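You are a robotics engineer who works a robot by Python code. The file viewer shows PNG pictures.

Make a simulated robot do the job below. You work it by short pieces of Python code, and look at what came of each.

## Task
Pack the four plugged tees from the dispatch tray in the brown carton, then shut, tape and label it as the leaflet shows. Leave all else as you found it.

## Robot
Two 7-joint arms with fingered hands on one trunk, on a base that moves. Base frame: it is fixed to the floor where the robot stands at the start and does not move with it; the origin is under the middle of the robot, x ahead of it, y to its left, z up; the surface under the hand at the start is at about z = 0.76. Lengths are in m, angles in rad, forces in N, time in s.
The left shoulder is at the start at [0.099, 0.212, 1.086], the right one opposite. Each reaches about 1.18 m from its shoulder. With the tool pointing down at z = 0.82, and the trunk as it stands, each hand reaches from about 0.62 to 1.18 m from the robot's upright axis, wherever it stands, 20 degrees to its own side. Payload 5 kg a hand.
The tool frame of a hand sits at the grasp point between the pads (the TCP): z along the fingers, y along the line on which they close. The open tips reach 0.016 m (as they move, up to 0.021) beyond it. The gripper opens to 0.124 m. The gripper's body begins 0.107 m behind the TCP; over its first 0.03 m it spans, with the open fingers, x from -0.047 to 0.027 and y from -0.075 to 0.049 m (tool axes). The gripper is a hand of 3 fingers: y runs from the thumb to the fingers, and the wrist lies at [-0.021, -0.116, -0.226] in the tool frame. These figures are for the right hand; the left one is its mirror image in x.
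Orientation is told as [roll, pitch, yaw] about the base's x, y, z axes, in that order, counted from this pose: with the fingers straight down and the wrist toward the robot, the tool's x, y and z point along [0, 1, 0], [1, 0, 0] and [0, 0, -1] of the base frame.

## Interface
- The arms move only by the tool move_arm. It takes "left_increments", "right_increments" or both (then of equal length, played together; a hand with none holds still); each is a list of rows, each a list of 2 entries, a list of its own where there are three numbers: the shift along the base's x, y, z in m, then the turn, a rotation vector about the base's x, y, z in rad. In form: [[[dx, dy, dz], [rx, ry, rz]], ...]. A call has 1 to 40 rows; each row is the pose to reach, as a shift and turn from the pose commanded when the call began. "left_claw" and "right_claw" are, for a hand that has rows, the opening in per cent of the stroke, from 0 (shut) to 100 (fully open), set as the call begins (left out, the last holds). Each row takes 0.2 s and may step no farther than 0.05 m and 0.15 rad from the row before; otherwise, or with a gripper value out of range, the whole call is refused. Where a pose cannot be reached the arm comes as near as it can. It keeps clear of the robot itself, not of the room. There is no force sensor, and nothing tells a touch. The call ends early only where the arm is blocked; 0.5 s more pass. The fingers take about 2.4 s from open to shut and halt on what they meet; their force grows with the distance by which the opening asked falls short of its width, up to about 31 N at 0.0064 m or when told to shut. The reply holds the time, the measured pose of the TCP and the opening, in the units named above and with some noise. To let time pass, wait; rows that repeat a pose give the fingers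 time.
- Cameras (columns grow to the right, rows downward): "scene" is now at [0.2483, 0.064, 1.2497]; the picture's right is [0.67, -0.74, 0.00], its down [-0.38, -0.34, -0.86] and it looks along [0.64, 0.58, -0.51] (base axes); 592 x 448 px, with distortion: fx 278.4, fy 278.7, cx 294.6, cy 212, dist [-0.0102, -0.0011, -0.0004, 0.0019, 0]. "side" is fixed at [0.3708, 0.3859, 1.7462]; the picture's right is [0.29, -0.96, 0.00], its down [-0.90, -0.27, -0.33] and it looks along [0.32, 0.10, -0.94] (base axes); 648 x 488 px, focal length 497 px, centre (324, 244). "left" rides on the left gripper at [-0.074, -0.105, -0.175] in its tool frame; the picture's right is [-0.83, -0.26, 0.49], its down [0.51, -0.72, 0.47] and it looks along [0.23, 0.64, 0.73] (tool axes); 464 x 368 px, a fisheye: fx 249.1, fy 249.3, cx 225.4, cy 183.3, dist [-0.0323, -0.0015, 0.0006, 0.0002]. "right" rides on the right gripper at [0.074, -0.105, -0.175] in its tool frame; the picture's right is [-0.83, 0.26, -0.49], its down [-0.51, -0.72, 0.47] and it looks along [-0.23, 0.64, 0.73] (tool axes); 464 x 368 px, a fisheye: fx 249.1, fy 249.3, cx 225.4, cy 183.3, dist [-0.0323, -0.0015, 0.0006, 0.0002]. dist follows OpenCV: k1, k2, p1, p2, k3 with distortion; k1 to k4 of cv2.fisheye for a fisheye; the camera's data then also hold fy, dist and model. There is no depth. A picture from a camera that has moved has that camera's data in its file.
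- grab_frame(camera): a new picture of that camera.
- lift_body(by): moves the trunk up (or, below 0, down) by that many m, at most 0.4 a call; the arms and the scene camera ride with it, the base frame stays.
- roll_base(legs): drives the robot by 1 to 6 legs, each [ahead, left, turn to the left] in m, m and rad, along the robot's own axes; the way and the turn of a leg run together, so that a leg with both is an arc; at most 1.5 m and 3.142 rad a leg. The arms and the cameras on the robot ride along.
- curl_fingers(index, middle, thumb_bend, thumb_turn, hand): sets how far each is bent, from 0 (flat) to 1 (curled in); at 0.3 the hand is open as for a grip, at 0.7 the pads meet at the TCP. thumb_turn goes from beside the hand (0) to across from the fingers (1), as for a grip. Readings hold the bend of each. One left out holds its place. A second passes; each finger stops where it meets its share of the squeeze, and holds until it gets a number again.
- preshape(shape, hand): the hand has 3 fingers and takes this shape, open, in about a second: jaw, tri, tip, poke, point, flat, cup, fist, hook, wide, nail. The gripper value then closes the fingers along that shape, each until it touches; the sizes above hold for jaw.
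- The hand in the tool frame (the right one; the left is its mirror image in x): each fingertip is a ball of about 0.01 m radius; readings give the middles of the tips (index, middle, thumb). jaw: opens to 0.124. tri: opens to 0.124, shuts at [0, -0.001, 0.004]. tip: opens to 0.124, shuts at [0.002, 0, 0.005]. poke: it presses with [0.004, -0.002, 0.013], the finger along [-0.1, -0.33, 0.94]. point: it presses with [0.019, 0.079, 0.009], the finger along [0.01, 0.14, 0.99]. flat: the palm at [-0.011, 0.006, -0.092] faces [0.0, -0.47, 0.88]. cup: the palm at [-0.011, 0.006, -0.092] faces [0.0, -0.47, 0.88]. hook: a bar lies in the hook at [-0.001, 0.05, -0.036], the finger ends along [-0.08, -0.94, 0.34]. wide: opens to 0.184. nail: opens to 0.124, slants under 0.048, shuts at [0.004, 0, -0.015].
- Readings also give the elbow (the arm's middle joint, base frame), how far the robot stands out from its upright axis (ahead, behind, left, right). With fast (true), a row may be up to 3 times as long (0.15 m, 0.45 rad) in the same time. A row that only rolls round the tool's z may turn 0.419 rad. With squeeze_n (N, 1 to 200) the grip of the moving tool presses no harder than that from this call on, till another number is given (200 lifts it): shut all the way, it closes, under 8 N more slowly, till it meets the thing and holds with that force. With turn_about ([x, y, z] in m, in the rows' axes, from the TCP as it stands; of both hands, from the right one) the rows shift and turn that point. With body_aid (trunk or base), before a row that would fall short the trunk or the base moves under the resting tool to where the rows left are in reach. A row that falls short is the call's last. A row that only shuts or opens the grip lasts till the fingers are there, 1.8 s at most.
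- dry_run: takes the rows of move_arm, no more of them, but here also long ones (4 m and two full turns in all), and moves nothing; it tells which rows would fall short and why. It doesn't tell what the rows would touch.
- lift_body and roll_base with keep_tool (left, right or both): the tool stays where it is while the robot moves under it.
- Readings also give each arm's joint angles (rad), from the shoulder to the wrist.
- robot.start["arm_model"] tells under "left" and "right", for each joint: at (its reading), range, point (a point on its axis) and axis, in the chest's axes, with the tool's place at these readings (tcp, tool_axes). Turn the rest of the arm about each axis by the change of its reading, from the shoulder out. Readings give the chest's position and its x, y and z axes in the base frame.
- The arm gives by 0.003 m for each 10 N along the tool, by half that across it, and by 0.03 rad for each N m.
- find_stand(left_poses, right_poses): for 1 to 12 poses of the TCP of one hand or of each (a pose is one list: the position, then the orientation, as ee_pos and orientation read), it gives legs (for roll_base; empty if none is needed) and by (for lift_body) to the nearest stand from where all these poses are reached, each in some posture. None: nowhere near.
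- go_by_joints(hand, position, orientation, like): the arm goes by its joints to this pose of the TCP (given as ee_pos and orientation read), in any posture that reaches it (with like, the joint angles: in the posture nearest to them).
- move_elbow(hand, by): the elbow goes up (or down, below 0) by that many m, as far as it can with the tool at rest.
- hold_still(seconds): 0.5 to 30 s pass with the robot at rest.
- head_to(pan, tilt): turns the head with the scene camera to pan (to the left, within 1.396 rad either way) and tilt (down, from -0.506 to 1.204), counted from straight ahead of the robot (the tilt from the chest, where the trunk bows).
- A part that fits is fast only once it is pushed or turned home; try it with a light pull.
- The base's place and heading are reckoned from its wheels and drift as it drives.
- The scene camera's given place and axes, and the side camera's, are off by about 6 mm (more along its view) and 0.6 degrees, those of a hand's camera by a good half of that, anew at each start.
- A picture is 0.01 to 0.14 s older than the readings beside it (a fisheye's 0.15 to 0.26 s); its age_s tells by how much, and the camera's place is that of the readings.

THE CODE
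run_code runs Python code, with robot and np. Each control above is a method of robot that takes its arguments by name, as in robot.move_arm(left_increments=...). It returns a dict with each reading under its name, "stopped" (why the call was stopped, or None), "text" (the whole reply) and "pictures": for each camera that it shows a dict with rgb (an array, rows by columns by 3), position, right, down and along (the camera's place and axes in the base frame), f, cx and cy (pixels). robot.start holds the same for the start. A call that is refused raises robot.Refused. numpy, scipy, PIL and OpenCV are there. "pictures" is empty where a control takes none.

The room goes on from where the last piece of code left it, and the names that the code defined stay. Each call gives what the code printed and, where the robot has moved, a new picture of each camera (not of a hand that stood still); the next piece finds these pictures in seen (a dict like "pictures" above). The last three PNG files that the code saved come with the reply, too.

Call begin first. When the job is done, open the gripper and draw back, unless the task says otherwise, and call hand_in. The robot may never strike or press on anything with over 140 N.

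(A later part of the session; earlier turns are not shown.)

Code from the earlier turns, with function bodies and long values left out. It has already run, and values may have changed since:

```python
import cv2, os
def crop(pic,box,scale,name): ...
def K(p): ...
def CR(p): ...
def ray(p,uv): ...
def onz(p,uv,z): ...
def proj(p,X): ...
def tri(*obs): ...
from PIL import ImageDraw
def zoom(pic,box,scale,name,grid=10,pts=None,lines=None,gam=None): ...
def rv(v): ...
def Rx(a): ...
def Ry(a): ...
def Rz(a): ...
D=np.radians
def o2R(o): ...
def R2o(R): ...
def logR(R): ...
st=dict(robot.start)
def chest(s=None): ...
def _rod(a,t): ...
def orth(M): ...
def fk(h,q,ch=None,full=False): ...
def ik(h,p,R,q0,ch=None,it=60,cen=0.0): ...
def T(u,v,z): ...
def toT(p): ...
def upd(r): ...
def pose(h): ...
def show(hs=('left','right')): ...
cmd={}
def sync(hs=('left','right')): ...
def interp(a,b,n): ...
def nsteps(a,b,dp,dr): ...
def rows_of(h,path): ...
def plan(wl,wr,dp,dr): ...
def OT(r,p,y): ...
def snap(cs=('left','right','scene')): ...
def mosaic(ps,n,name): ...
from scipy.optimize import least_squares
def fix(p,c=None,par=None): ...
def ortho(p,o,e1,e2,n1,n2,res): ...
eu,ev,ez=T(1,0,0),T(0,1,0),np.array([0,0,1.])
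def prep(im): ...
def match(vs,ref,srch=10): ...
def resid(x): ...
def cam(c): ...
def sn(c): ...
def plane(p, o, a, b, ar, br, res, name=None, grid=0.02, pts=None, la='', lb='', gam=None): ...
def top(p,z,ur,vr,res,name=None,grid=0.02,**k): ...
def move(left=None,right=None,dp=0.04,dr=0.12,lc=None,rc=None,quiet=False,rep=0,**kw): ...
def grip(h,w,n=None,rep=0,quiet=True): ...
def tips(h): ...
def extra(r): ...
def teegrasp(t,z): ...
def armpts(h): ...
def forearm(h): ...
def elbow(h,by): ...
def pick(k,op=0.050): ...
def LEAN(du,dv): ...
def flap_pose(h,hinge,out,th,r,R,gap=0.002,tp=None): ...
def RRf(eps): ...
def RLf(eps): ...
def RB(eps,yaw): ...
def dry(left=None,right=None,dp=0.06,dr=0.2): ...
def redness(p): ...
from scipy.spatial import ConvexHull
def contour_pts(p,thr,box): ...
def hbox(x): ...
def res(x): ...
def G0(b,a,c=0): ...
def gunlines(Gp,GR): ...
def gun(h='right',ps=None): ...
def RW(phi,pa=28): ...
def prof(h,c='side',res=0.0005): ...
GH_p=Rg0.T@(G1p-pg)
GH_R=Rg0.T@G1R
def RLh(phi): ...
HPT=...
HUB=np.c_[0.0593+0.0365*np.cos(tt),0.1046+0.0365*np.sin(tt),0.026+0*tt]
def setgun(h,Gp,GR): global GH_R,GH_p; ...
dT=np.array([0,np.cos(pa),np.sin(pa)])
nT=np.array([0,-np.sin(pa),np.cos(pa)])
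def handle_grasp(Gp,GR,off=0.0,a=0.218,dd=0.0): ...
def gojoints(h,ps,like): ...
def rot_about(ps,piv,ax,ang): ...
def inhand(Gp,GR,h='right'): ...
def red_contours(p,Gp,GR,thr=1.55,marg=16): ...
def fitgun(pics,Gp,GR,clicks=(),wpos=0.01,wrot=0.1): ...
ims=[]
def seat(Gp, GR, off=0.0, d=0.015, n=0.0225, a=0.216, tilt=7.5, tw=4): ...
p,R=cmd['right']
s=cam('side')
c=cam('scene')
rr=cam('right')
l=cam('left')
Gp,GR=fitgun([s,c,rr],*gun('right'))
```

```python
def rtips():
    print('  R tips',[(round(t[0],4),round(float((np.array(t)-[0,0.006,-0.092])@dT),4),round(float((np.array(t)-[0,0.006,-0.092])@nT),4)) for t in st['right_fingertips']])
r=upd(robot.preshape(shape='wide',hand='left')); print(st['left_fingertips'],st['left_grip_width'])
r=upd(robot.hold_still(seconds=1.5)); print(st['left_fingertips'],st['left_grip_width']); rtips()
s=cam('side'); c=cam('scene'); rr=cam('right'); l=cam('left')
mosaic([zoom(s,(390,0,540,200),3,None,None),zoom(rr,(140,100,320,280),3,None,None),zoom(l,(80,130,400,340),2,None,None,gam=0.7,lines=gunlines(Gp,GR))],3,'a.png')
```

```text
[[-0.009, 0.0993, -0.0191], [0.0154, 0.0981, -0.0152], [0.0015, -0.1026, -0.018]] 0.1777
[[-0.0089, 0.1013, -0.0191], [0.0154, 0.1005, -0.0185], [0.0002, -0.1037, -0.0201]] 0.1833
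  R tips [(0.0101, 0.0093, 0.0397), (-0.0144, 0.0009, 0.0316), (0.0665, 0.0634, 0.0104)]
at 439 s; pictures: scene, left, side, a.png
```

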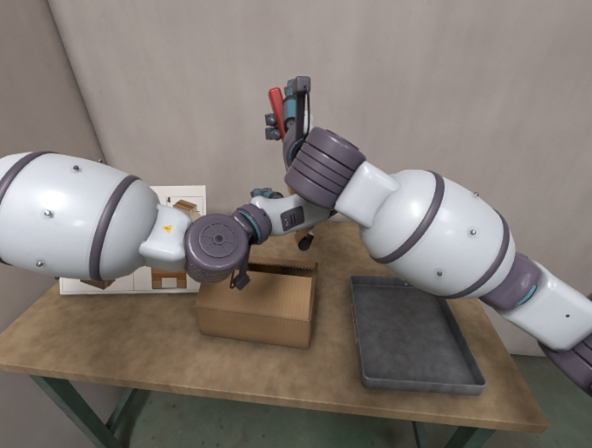

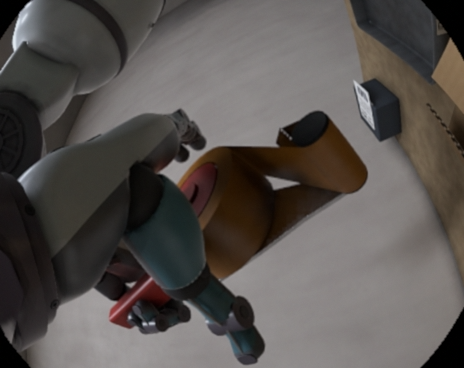

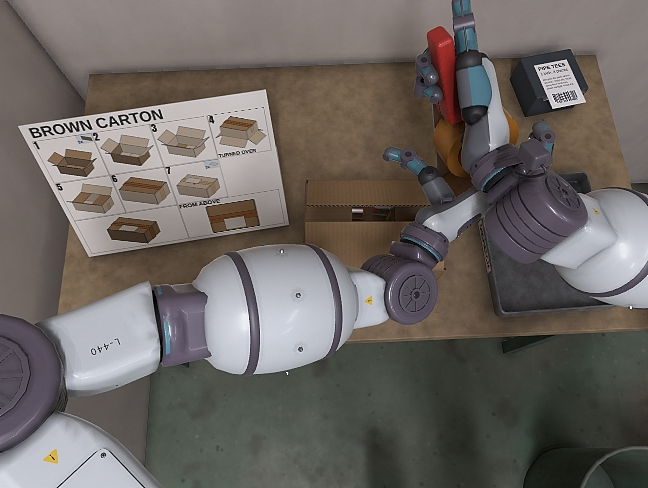

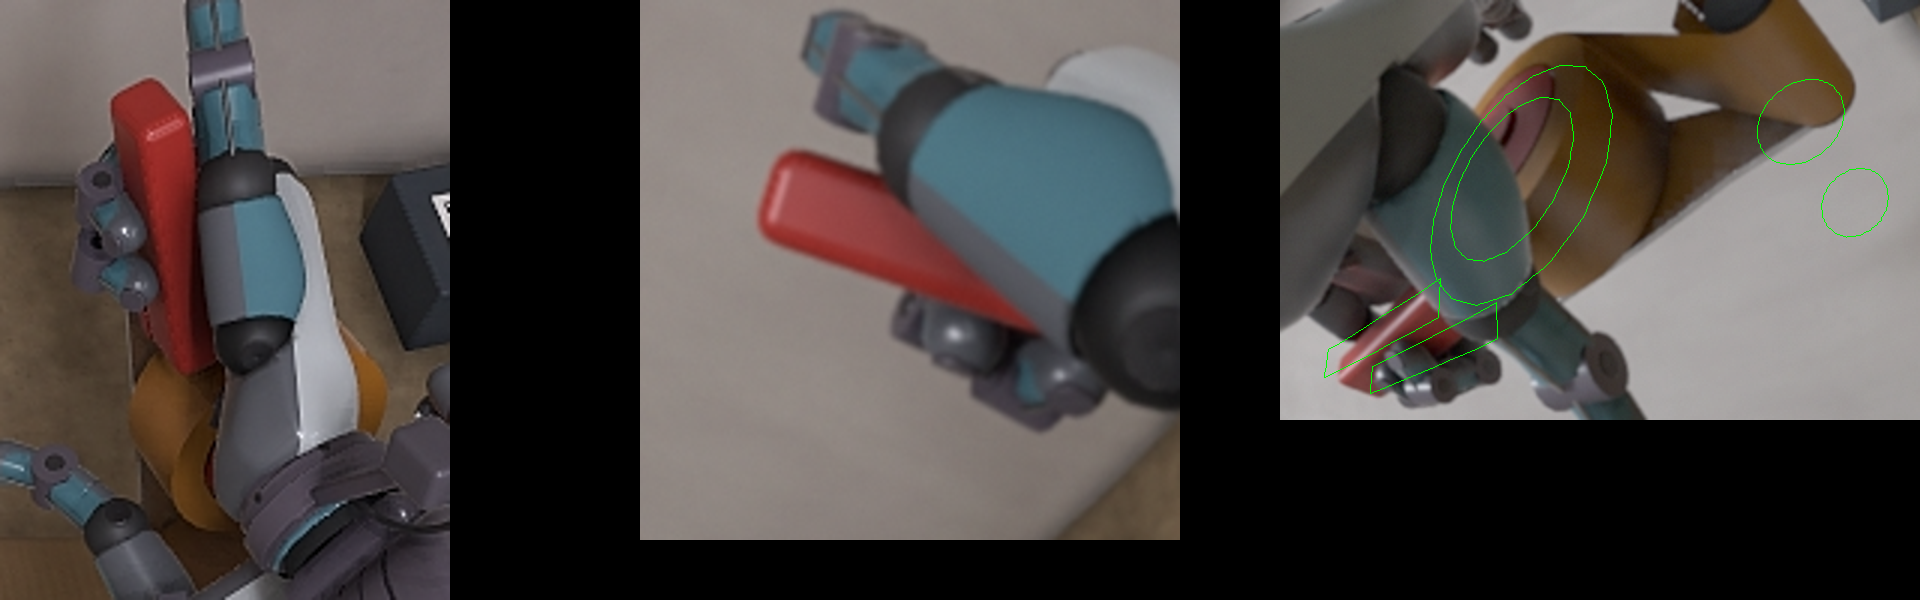

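```python
for i in range(3):
    r=upd(robot.hold_still(seconds=1.5)); rtips()
s2=cam('side'); rr2=cam('right'); l2=cam('left'); c=cam('scene')
mosaic([zoom(l,(100,80,400,340),2,None,20),zoom(l2,(100,80,400,340),2,None,20),zoom(rr,(140,100,320,280),3,None,None),zoom(rr2,(140,100,320,280),3,None,None)],2,'a.png')
```

```text
R tips [(0.0105, 0.0082, 0.041), (-0.0144, 0.0009, 0.0316), (0.0665, 0.0634, 0.0104)]
  R tips [(0.0105, 0.0082, 0.041), (-0.0144, 0.0009, 0.0316), (0.0665, 0.0634, 0.0104)]
  R tips [(0.0105, 0.0082, 0.041), (-0.0144, 0.0009, 0.0316), (0.0665, 0.0634, 0.0104)]
at 444 s; pictures: scene, side, a.png
```

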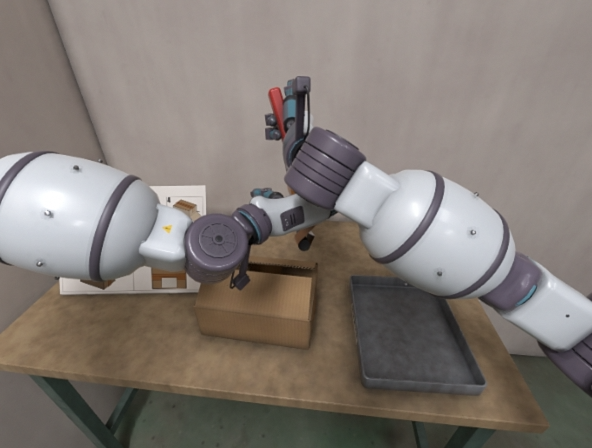

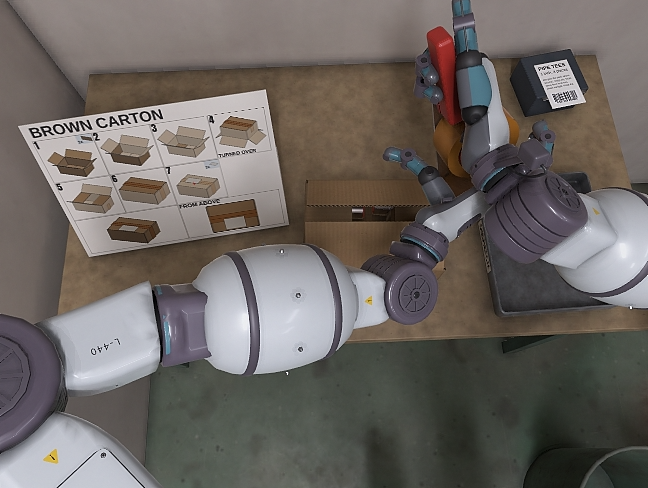

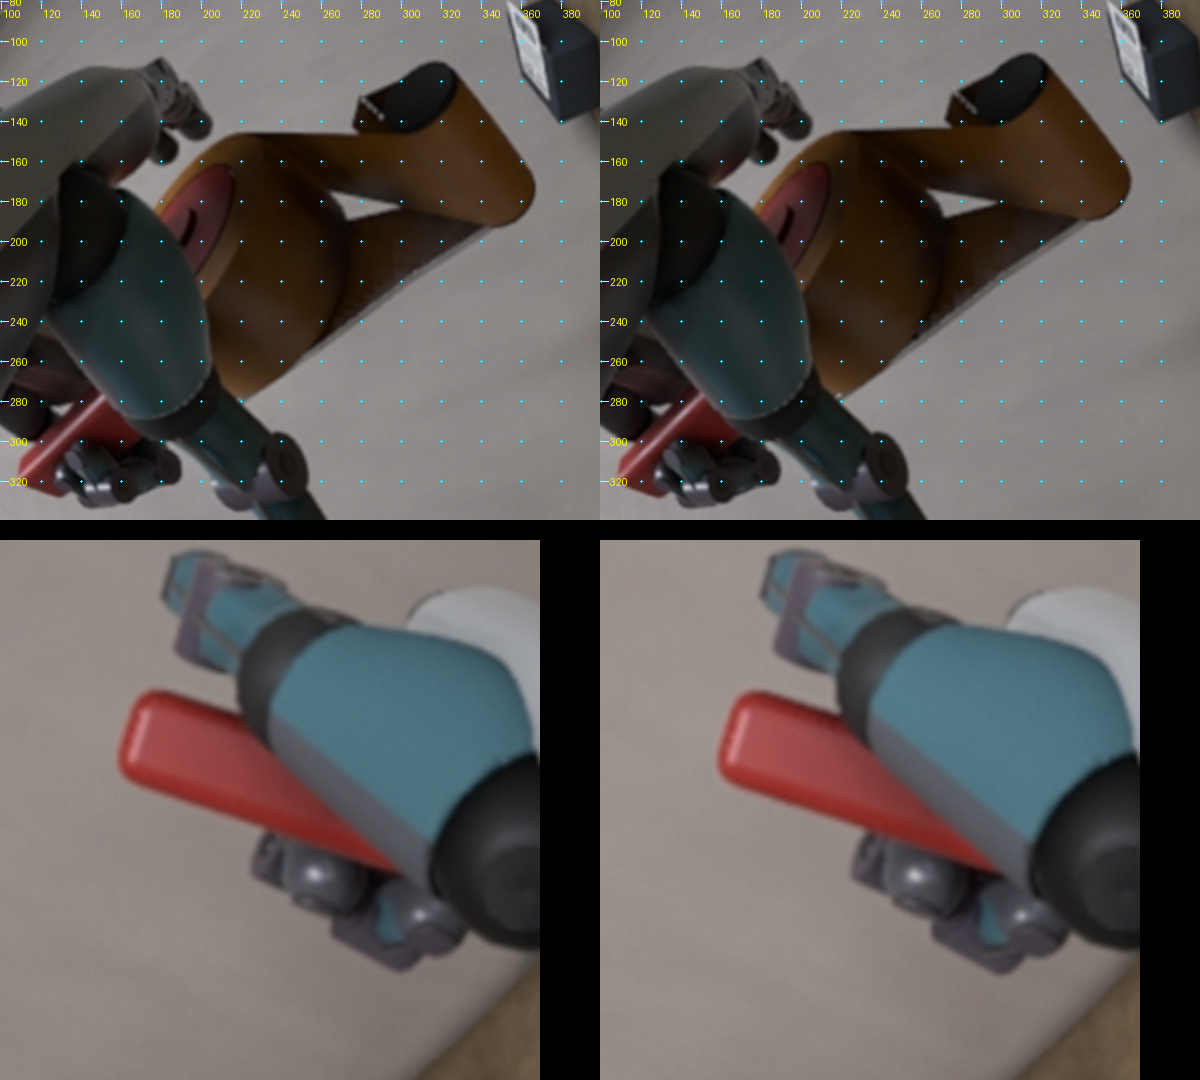

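```python
p,R=cmd['left']
wl=[(p+T(-0.06,0.02,-0.01),R),(p+T(-0.09,0.12,-0.02),R),(p+T(-0.08,0.20,0.0),R)]
if dry(left=wl): move(left=wl,dp=0.02); forearm('left')
r=upd(robot.hold_still(seconds=1)); rtips()
s=cam('side'); rr=cam('right'); l=cam('left'); c=cam('scene')
zoom(c,(250,70,370,270),5,'a.png',10)
zoom(l,(140,0,380,300),4,'b.png',20,gam=0.7)
zoom(s,(400,10,540,220),5,'c.png',10)
```

```text
['every row is in reach']
left T [0.778  0.2204 1.1188] o [ 90.  -10.  -90.1] w 0.1833 q [ 2.32  1.47 -2.04  2.39 -0.9  -0.41  0.89] elb [0.267 0.667 1.204]
   err {'left': ([-0.002, 0.0004, -0.0012], [0.001, -0.0, -0.002])}
left elbow [0.268 0.669 1.204] bulge [0.439 0.495 1.154] wrist [0.552 0.34  1.119]
  R tips [(0.0097, 0.0077, 0.041), (-0.0137, -0.0001, 0.0309), (0.0679, 0.0631, 0.0105)]
at 448 s; pictures: scene, left, side, a.png, b.png, c.png
```

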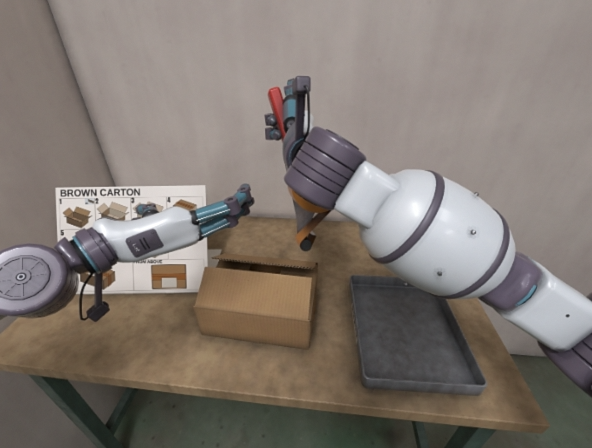

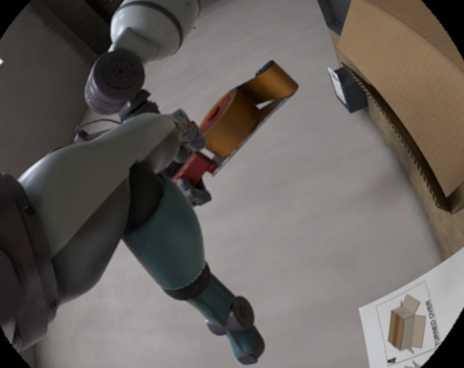

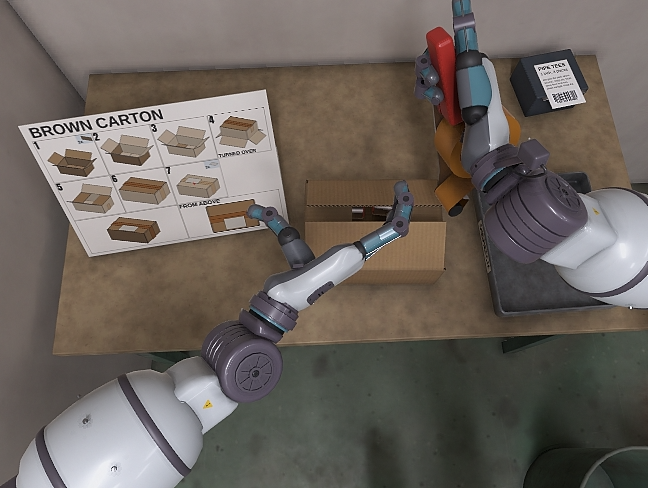

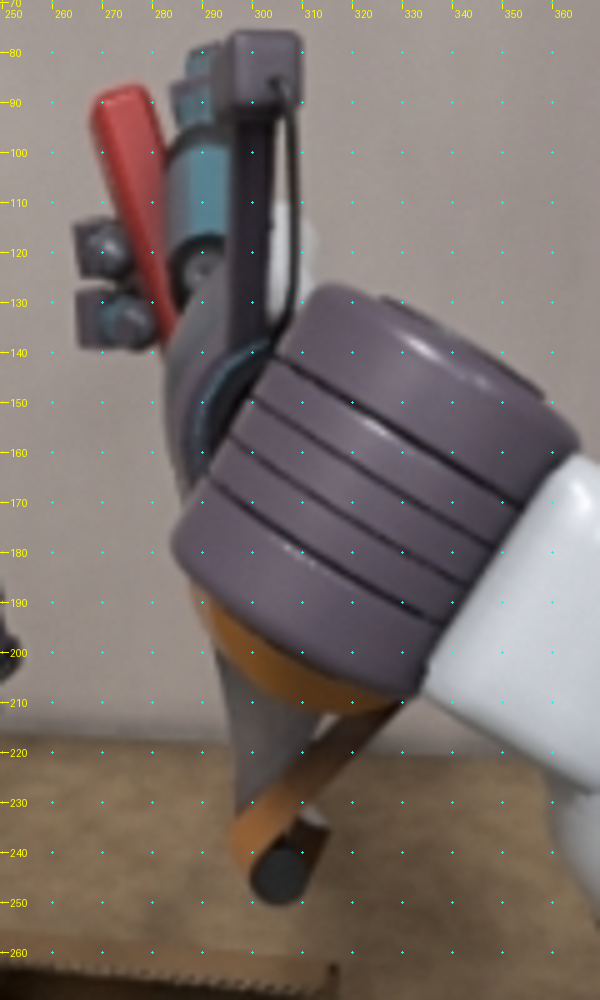

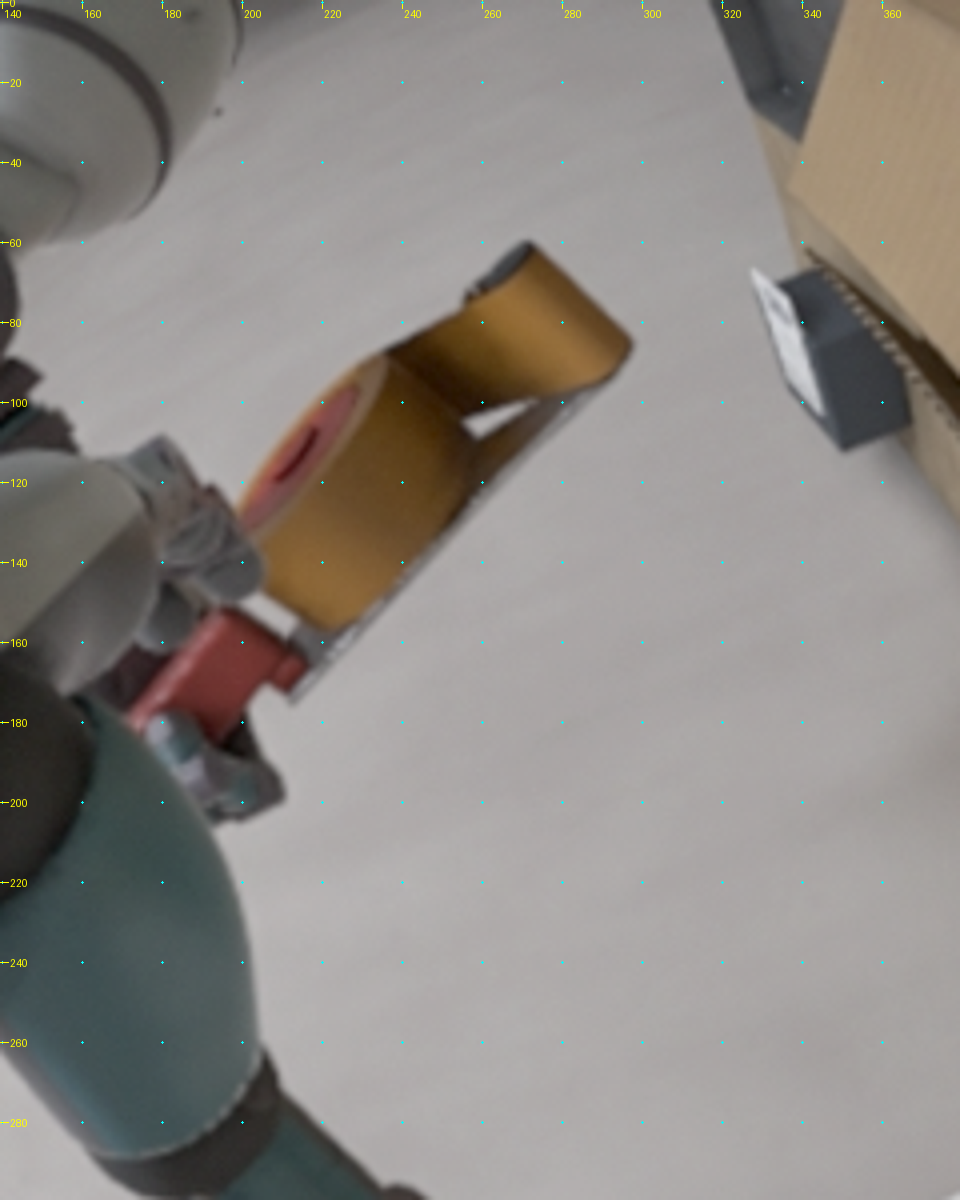

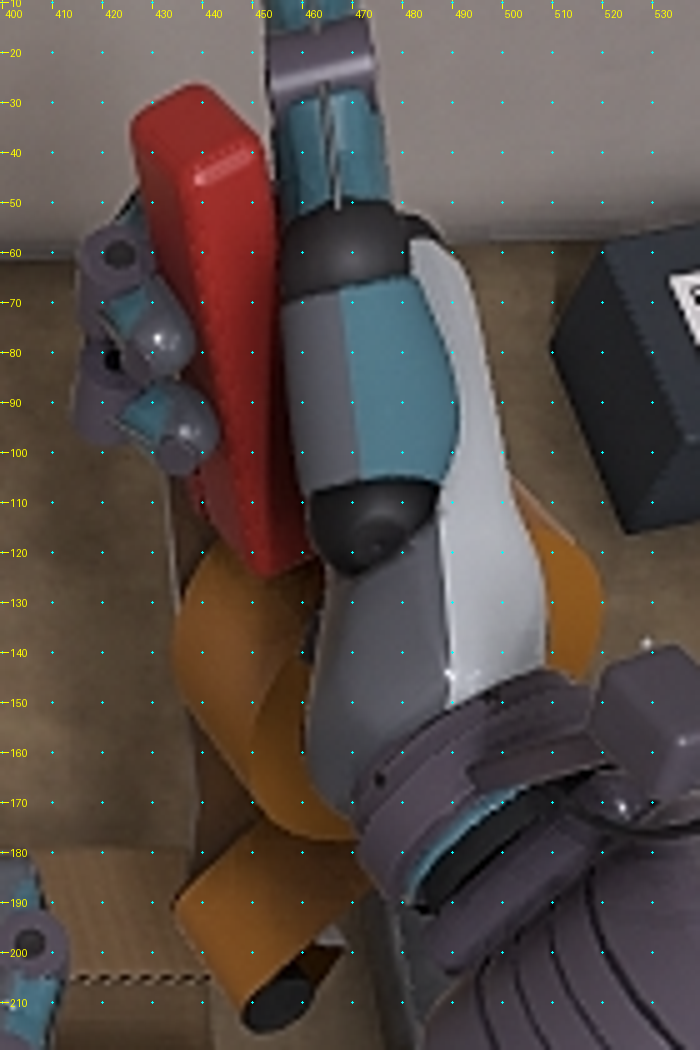

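```python
RO=(0,0,0.0275); HB_=(0.0593,0.1046,0.028); HE=(0.0304,0.292,0)
def fitclicks(clicks,Gp,GR,wpos=1,wrot=10):
    def P_(x): return Gp+x[:3],GR@rv(x[3:])
    def res(x):
        p_,R=P_(x); return np.concatenate([x[:3]/wpos,x[3:]/wrot]+[proj(p,p_+R@np.array(X))-uv for p,X,uv in clicks])
    so=least_squares(res,np.zeros(6),x_scale=0.01); print('click resid',np.linalg.norm(so.fun[6:].reshape(-1,2),axis=1).round(1)); return P_(so.x)
cl=[(c,RO,(305.3,244.8)),(s,RO,(455.3,209.3)),(l,RO,(266,66.5)),(l,HB_,(214,113)),(s,HE,(438.5,35.8)),(c,HE,(273.5,88.8))]
Gp,GR=fitclicks(cl,Gp,GR); inhand(Gp,GR)
Gp,GR=fitgun([s,c,rr,l],Gp,GR,clicks=cl); inhand(Gp,GR); setgun('right',Gp,GR)
mosaic([zoom(s,(400,10,540,220),3,None,None,lines=gunlines(Gp,GR)),zoom(c,(240,60,380,270),3,None,None,lines=gunlines(Gp,GR)),zoom(l,(160,30,320,240),3,None,None,lines=gunlines(Gp,GR))],3,'a.png')
```

```text
click resid [0.3 0.4 0.4 0.1 0.6 1. ]
a 0.18 x -0.0431 d 0.0068 n 0.0050
a 0.218 x -0.0072 d 0.0124 n 0.0162
a 0.26 x 0.0324 d 0.0186 n 0.0286
twist deg 21.7
fit [-0.      0.0005  0.0004] [-0.  -1.1  0.1] med [np.float64(1.14), np.float64(1.24), np.float64(6.88), np.float64(0.62)]
a 0.18 x -0.0427 d 0.0067 n 0.0052
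a 0.218 x -0.0068 d 0.0122 n 0.0165
a 0.26 x 0.0328 d 0.0184 n 0.0290
twist deg 20.5
roller [0.8034 0.0247 1.016 ] a [0.2305 0.3018 0.9251] c [-0.8938 -0.3103  0.3239]
at 448 s; pictures: a.png
```

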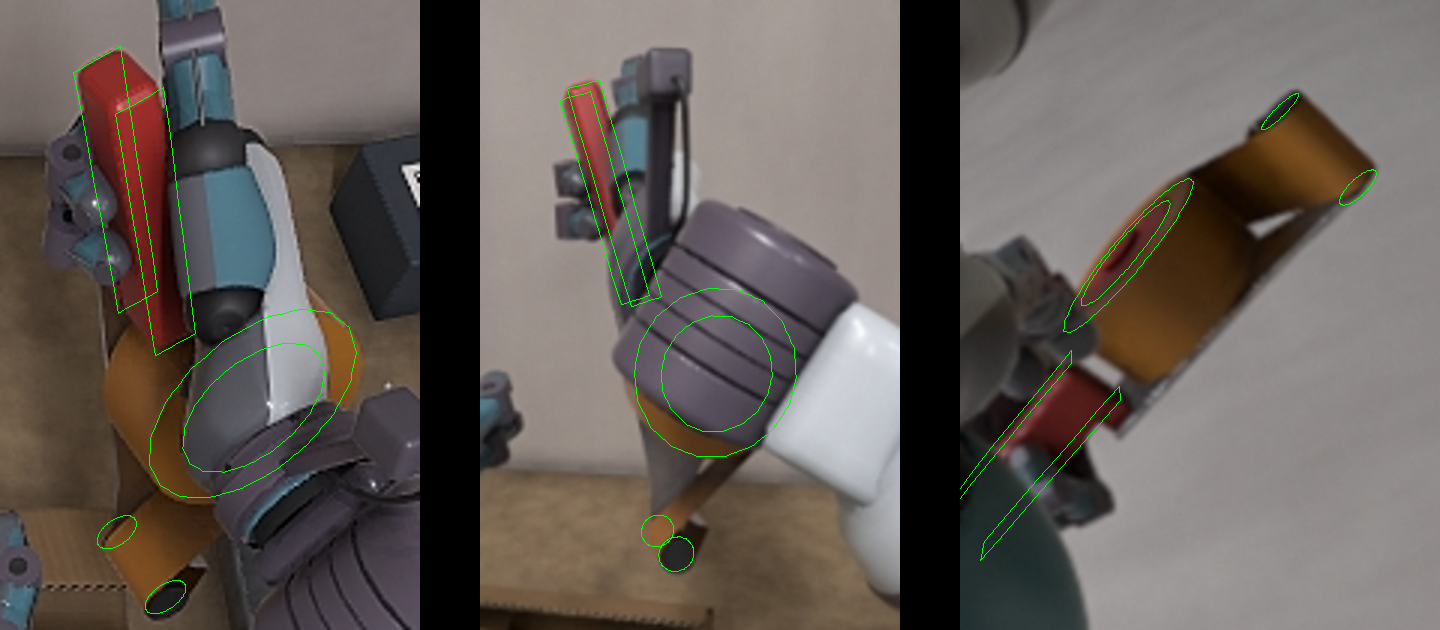

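```python
CY=D(-3.4); cu=Rz(CY)@eu; cv=Rz(CY)@ev
def GRW(phi):
    a=np.cos(D(phi))*cv+np.sin(D(phi))*ez; b=-np.sin(D(phi))*cv+np.cos(D(phi))*ez
    return np.column_stack([b,a,-cu])
def HG(p,phi):
    R=GRW(phi)@GH_R.T; return (np.array(p)-R@GH_p,R)
def gpath(wps,dp=0.01,dphi=4):
    out=[]
    for (p0,f0),(p1,f1) in zip(wps[:-1],wps[1:]):
        n=max(1,int(np.ceil(max(np.linalg.norm(np.array(p1)-p0)/dp,abs(f1-f0)/dphi))))
        out+=[HG(p0+(np.array(p1)-p0)*k/n,f0+(f1-f0)*k/n) for k in range(1,n+1)]
    return out
r=upd(robot.preshape(shape='jaw',hand='left'))
wl=[(T(0.70,0.40,1.08),OT(0,-30,-20))]
if dry(left=wl): move(left=wl,dp=0.03); forearm('left')
wr=[HG(T(0.815,-0.08,0.99),90)]
if dry(right=wr): move(right=wr,dp=0.015,dr=0.05); forearm('right')
elbow('right',0.12); rtips()
r=upd(robot.hold_still(seconds=0.5))
def look(h='right',k=3):
    s=cam('side'); c=cam('scene'); l=cam('left'); Gp,GR=gun(h); ims=[]
    for p in(s,c,l):
        q=proj(p,Gp+GR@np.array([0.03,0.10,0])).astype(int); w=80
        ims.append(zoom(p,(q[0]-w,q[1]-w,q[0]+w,q[1]+w),k,None,None,lines=gunlines(Gp,GR)))
    return s,c,l,ims
s,c,l,ims=look(); mosaic(ims,3,'a.png')
```

```text
['every row is in reach']
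left T [0.7008 0.4003 1.0786] o [  0.1 -30.2 -20.1] w 0.1224 q [ 2.18  1.83 -1.61  2.31  1.3  -0.47  0.32] elb [0.101 0.67  1.193]
   err {'left': ([0.0008, 0.0003, -0.0014], [0.0, -0.004, -0.001])}
left elbow [0.102 0.669 1.192] bulge [0.336 0.585 1.205] wrist [0.508 0.493 1.215]
['every row is in reach']
right T [ 0.862  -0.0657  1.2393] o [109.9   0.6 -53.6] w 0.0029 q [ 1.16  0.39 -0.65  2.22 -0.56 -1.13  2.66] elb [ 0.471 -0.388  0.858]
   err {'right': ([0.0015, -0.0013, 0.001], [0.006, -0.007, -0.002])}
right elbow [ 0.468 -0.392  0.856] bulge [ 0.572 -0.225  1.009] wrist [ 0.628 -0.094  1.143]
None []
right elbow [ 0.512 -0.483  0.972] bulge [ 0.592 -0.266  1.064] wrist [ 0.628 -0.092  1.145]
  R tips [(0.0106, 0.0054, 0.0399), (-0.0139, -0.0049, 0.0293), (0.069, 0.0622, 0.011)]
at 459 s; pictures: scene, right, left, side, a.png
```

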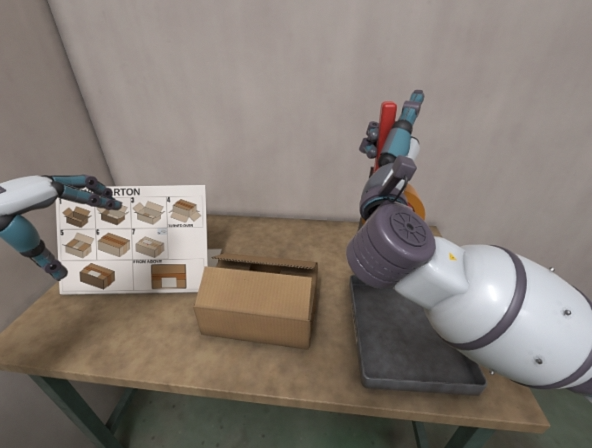

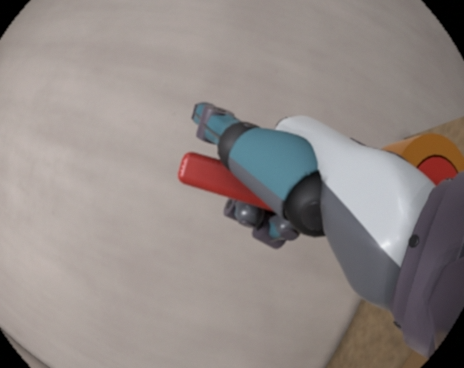

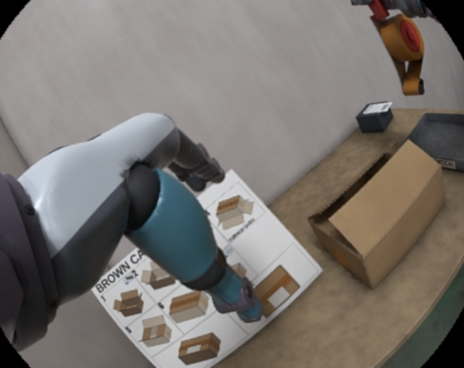

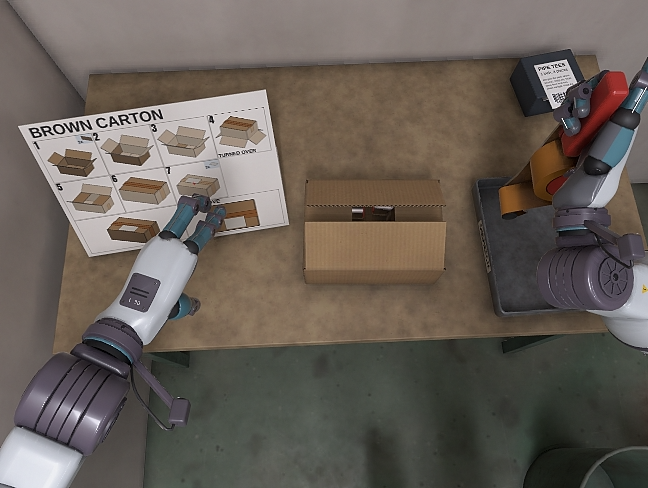

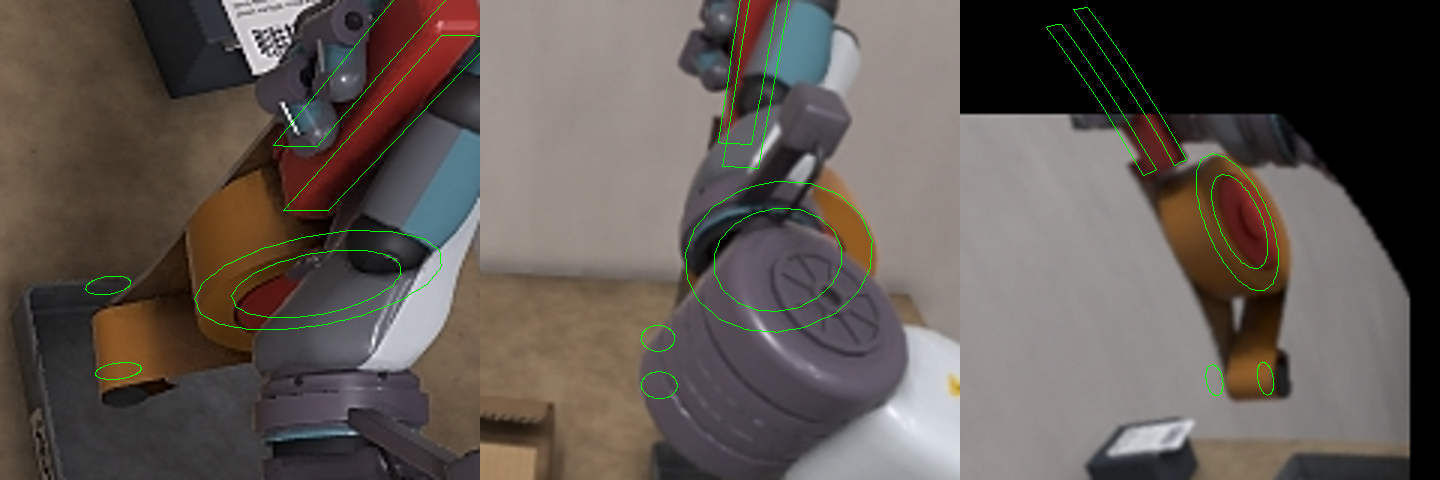

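```python
P0=T(0.815,-0.16,0.97)
move(right=HG(P0,90),dp=0.02,quiet=True); rtips()
for i in range(2):
    w=gpath([(P0,90),(P0,35)],dphi=5)
    if not dry(right=w[::3]): break
    move(right=w,quiet=True); rtips(); forearm('right')
    move(right=gpath([(P0,35),(P0,90)],dphi=5),quiet=True); rtips(); forearm('right')
r=upd(robot.hold_still(seconds=1)); rtips(); show(['right'])
s,c,l,ims=look(); mosaic(ims,3,'a.png')
```

```text
R tips [(0.0106, 0.0054, 0.0399), (-0.0144, -0.0056, 0.0284), (0.069, 0.0622, 0.011)]
['every row is in reach']
  R tips [(0.0106, 0.0054, 0.0399), (-0.0135, -0.0067, 0.0292), (0.069, 0.0622, 0.011)]
right elbow [ 0.513 -0.433  0.927] bulge [ 0.594 -0.21   1.003] wrist [ 0.633 -0.033  1.076]
  R tips [(0.0106, 0.0054, 0.0399), (-0.0141, -0.0066, 0.0285), (0.069, 0.0622, 0.011)]
right elbow [ 0.415 -0.439  0.841] bulge [ 0.546 -0.292  0.994] wrist [ 0.625 -0.173  1.127]
['every row is in reach']
  R tips [(0.0106, 0.0054, 0.0399), (-0.0135, -0.0074, 0.0285), (0.069, 0.0622, 0.011)]
right elbow [ 0.498 -0.417  0.899] bulge [ 0.588 -0.204  0.991] wrist [ 0.634 -0.035  1.078]
  R tips [(0.0099, 0.0045, 0.0389), (-0.014, -0.0081, 0.0273), (0.069, 0.0622, 0.011)]
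right elbow [ 0.411 -0.424  0.832] bulge [ 0.546 -0.285  0.988] wrist [ 0.627 -0.171  1.125]
  R tips [(0.0099, 0.0045, 0.0389), (-0.014, -0.0081, 0.0273), (0.069, 0.0622, 0.011)]
right T [ 0.8606 -0.1456  1.2166] o [109.    0.3 -53.9] w 0.0024 q [ 1.01  0.46 -0.46  2.26 -0.45 -0.98  2.59] elb [ 0.409 -0.426  0.831]
at 474 s; pictures: scene, right, side, a.png
```

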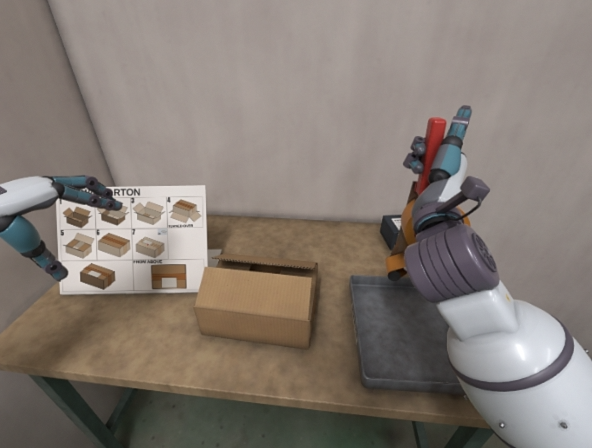

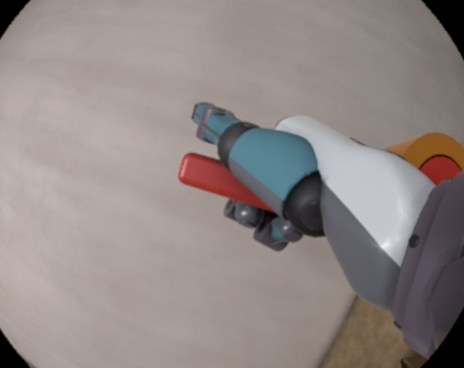

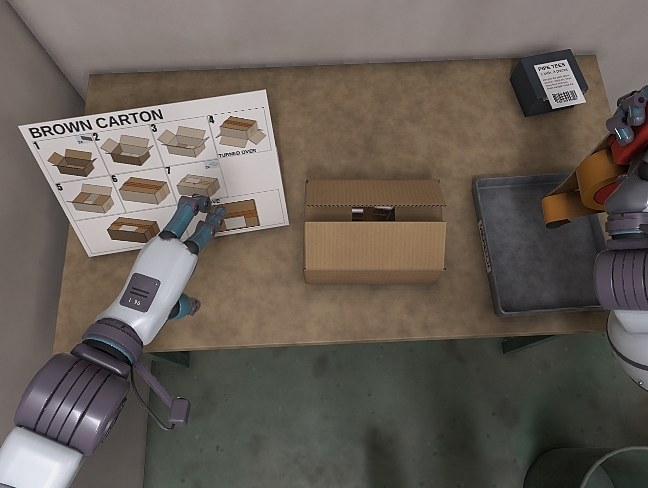

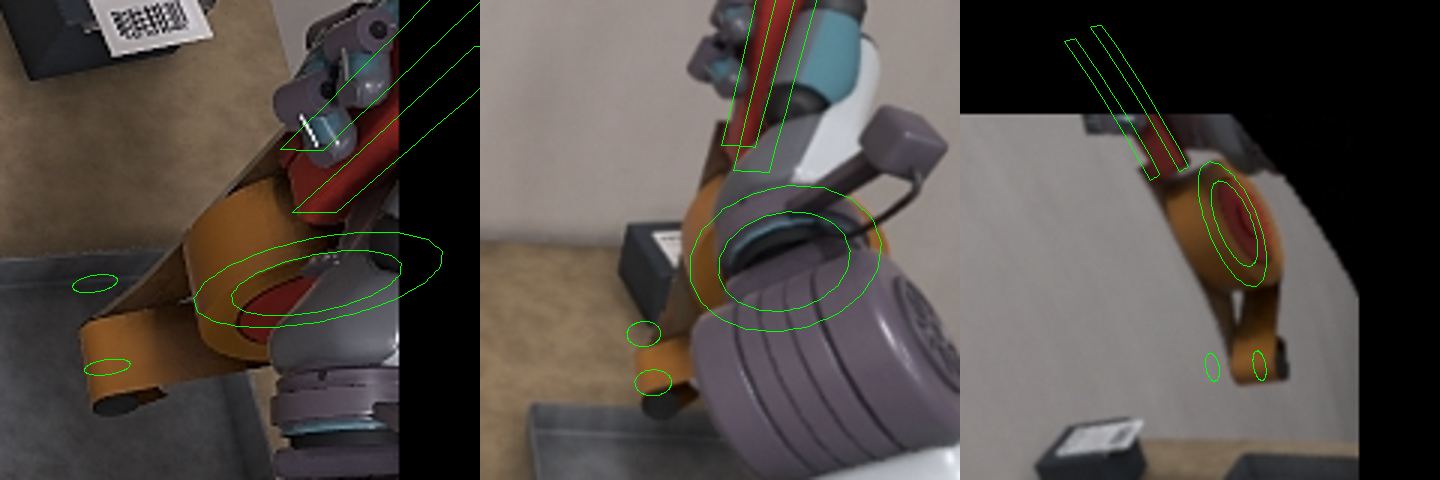

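```python
elbow('right',0.15)
r=upd(robot.lift_body(by=0.08,keep_tool='both')); print(r['stopped'],extra(r),toT(st['chest position'])); sync(); show(); rtips()
CC=T(0.8238,0.1258,0)
def CP(du,dv,z): return CC+cu*du+cv*dv+ez*z
grip('left',0.055,rep=2)
def press_pose(dv,z,lean=40):
    tp=np.array(st['left_fingertips']); best=None
    for pch in np.arange(-20,20,0.25):
        R=Rz(CY)@LEAN(pch,0)@LEAN(0,lean)@OT(0,0,0); w=tp@R.T
        lo=w[:2][np.argmin(w[:2,2])]; e=abs(lo[2]-w[2,2])
        if best is None or e<best[0]: best=(e,R,(lo+w[2])/2,pch)
    return (CP(0,dv,z+0.01)-best[2],best[1])
pp=press_pose(0.075,0.93)
if dry(left=[(pp[0]+[0,0,0.05],pp[1]),pp,press_pose(0.075,0.866)]):
    move(left=[(pp[0]+[0,0,0.05],pp[1]),pp],dp=0.03); forearm('left')
print([toT(t) for t in tips('left')])
```

```text
None ['right hand out of reach, approached as far as the arm can: row 1']
right elbow [ 0.447 -0.539  0.957] bulge [ 0.563 -0.337  1.045] wrist [ 0.628 -0.171  1.125]
None [] [ 0.1427 -0.0136  1.292 ]
left T [0.7004 0.3998 1.0794] o [  0.1 -30.1 -20.1] w 0.1224 q [ 2.09  1.78 -1.84  2.26  1.   -0.33  0.49] elb [0.107 0.675 1.265]
right T [ 0.8612 -0.1454  1.2184] o [109.1   0.8 -53.5] w 0.0027 q [ 0.93  0.65 -0.7   2.16 -0.67 -0.98  3.  ] elb [ 0.378 -0.5    0.957]
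  R tips [(0.0099, 0.0045, 0.0389), (-0.014, -0.0081, 0.0273), (0.069, 0.0622, 0.011)]
left width 0.0561 bend [0.52, 0.52, 0.52, 1.0] tips [[-0.0082, 0.0376, 0.0051], [0.0164, 0.0378, 0.0038], [-0.0003, -0.0376, 0.0029]]
['every row is in reach']
left T [0.8246 0.1953 0.9454] o [-40.3  -8.4  -3.4] w 0.0561 q [ 1.85  1.18 -1.88  1.89  1.06 -0.17  1.2 ] elb [0.38  0.625 1.254]
   err {'left': ([-0.0022, -0.0014, -0.0022], [-0.005, 0.003, 0.0])}
left elbow [0.38  0.622 1.254] bulge [0.567 0.49  1.157] wrist [0.697 0.364 1.085]
[array([0.861 , 0.1836, 0.9523]), array([0.8645, 0.2031, 0.9375]), array([0.7876, 0.1954, 0.9379])]
at 483 s; pictures: scene, left, side
```

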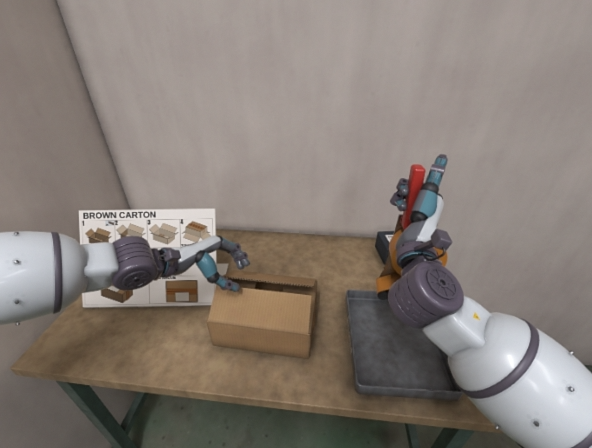

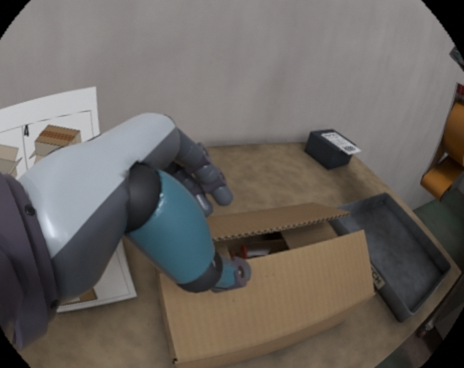

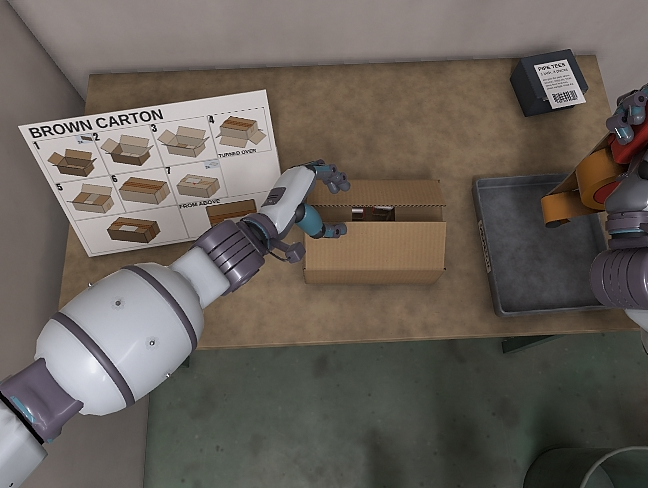

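```python
for z in(0.885,0.872,0.867,0.864):
    move(left=press_pose(0.075,z),dp=0.008,rep=1); print([toT(t).round(4).tolist() for t in tips('left')])
s=cam('side'); c=cam('scene'); l=cam('left')
zoom(c,(190,250,330,365),7,'a.png',10)
zoom(s,(290,165,460,300),7,'b.png',10)
zoom(l,(150,130,440,368),4,'c.png',20)
```

```text
left T [0.8246 0.1974 0.904 ] o [-40.4  -8.4  -3.4] w 0.055 q [ 1.72  1.16 -1.81  1.84  0.97 -0.13  1.24] elb [0.383 0.618 1.228]
   err {'left': ([-0.0021, 0.0007, 0.0014], [-0.007, 0.002, -0.0])}
[[0.861, 0.1857, 0.9109], [0.8632, 0.2037, 0.8959], [0.7878, 0.1973, 0.8972]]
left T [0.8259 0.1971 0.8908] o [-40.4  -9.2  -3.4] w 0.0556 q [ 1.66  1.15 -1.77  1.83  0.92 -0.13  1.25] elb [0.383 0.616 1.216]
   err {'left': ([-0.0014, -0.0005, 0.0014], [-0.007, 0.002, -0.0])}
[[0.8622, 0.1854, 0.8982], [0.8649, 0.2039, 0.8833], [0.7891, 0.1969, 0.8835]]
left T [0.8276 0.198  0.8885] o [-40.4  -9.3  -3.4] w 0.0561 q [ 1.65  1.14 -1.75  1.82  0.91 -0.12  1.26] elb [0.38  0.614 1.212]
   err {'left': ([0.0005, 0.0007, 0.0042], [-0.007, -0.0, -0.0])}
[[0.8638, 0.1863, 0.896], [0.8668, 0.2044, 0.8802], [0.79, 0.1986, 0.8802]]
left T [0.8266 0.1973 0.8873] o [-40.5  -9.2  -3.3] w 0.0561 q [ 1.64  1.14 -1.74  1.82  0.91 -0.13  1.26] elb [0.382 0.619 1.209]
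   err {'left': ([-0.0009, 0.0002, 0.005], [-0.008, 0.002, 0.001])}
[[0.8629, 0.1856, 0.8947], [0.8655, 0.2029, 0.8797], [0.7897, 0.1975, 0.8788]]
at 487 s; pictures: scene, left, side, a.png, b.png, c.png
```

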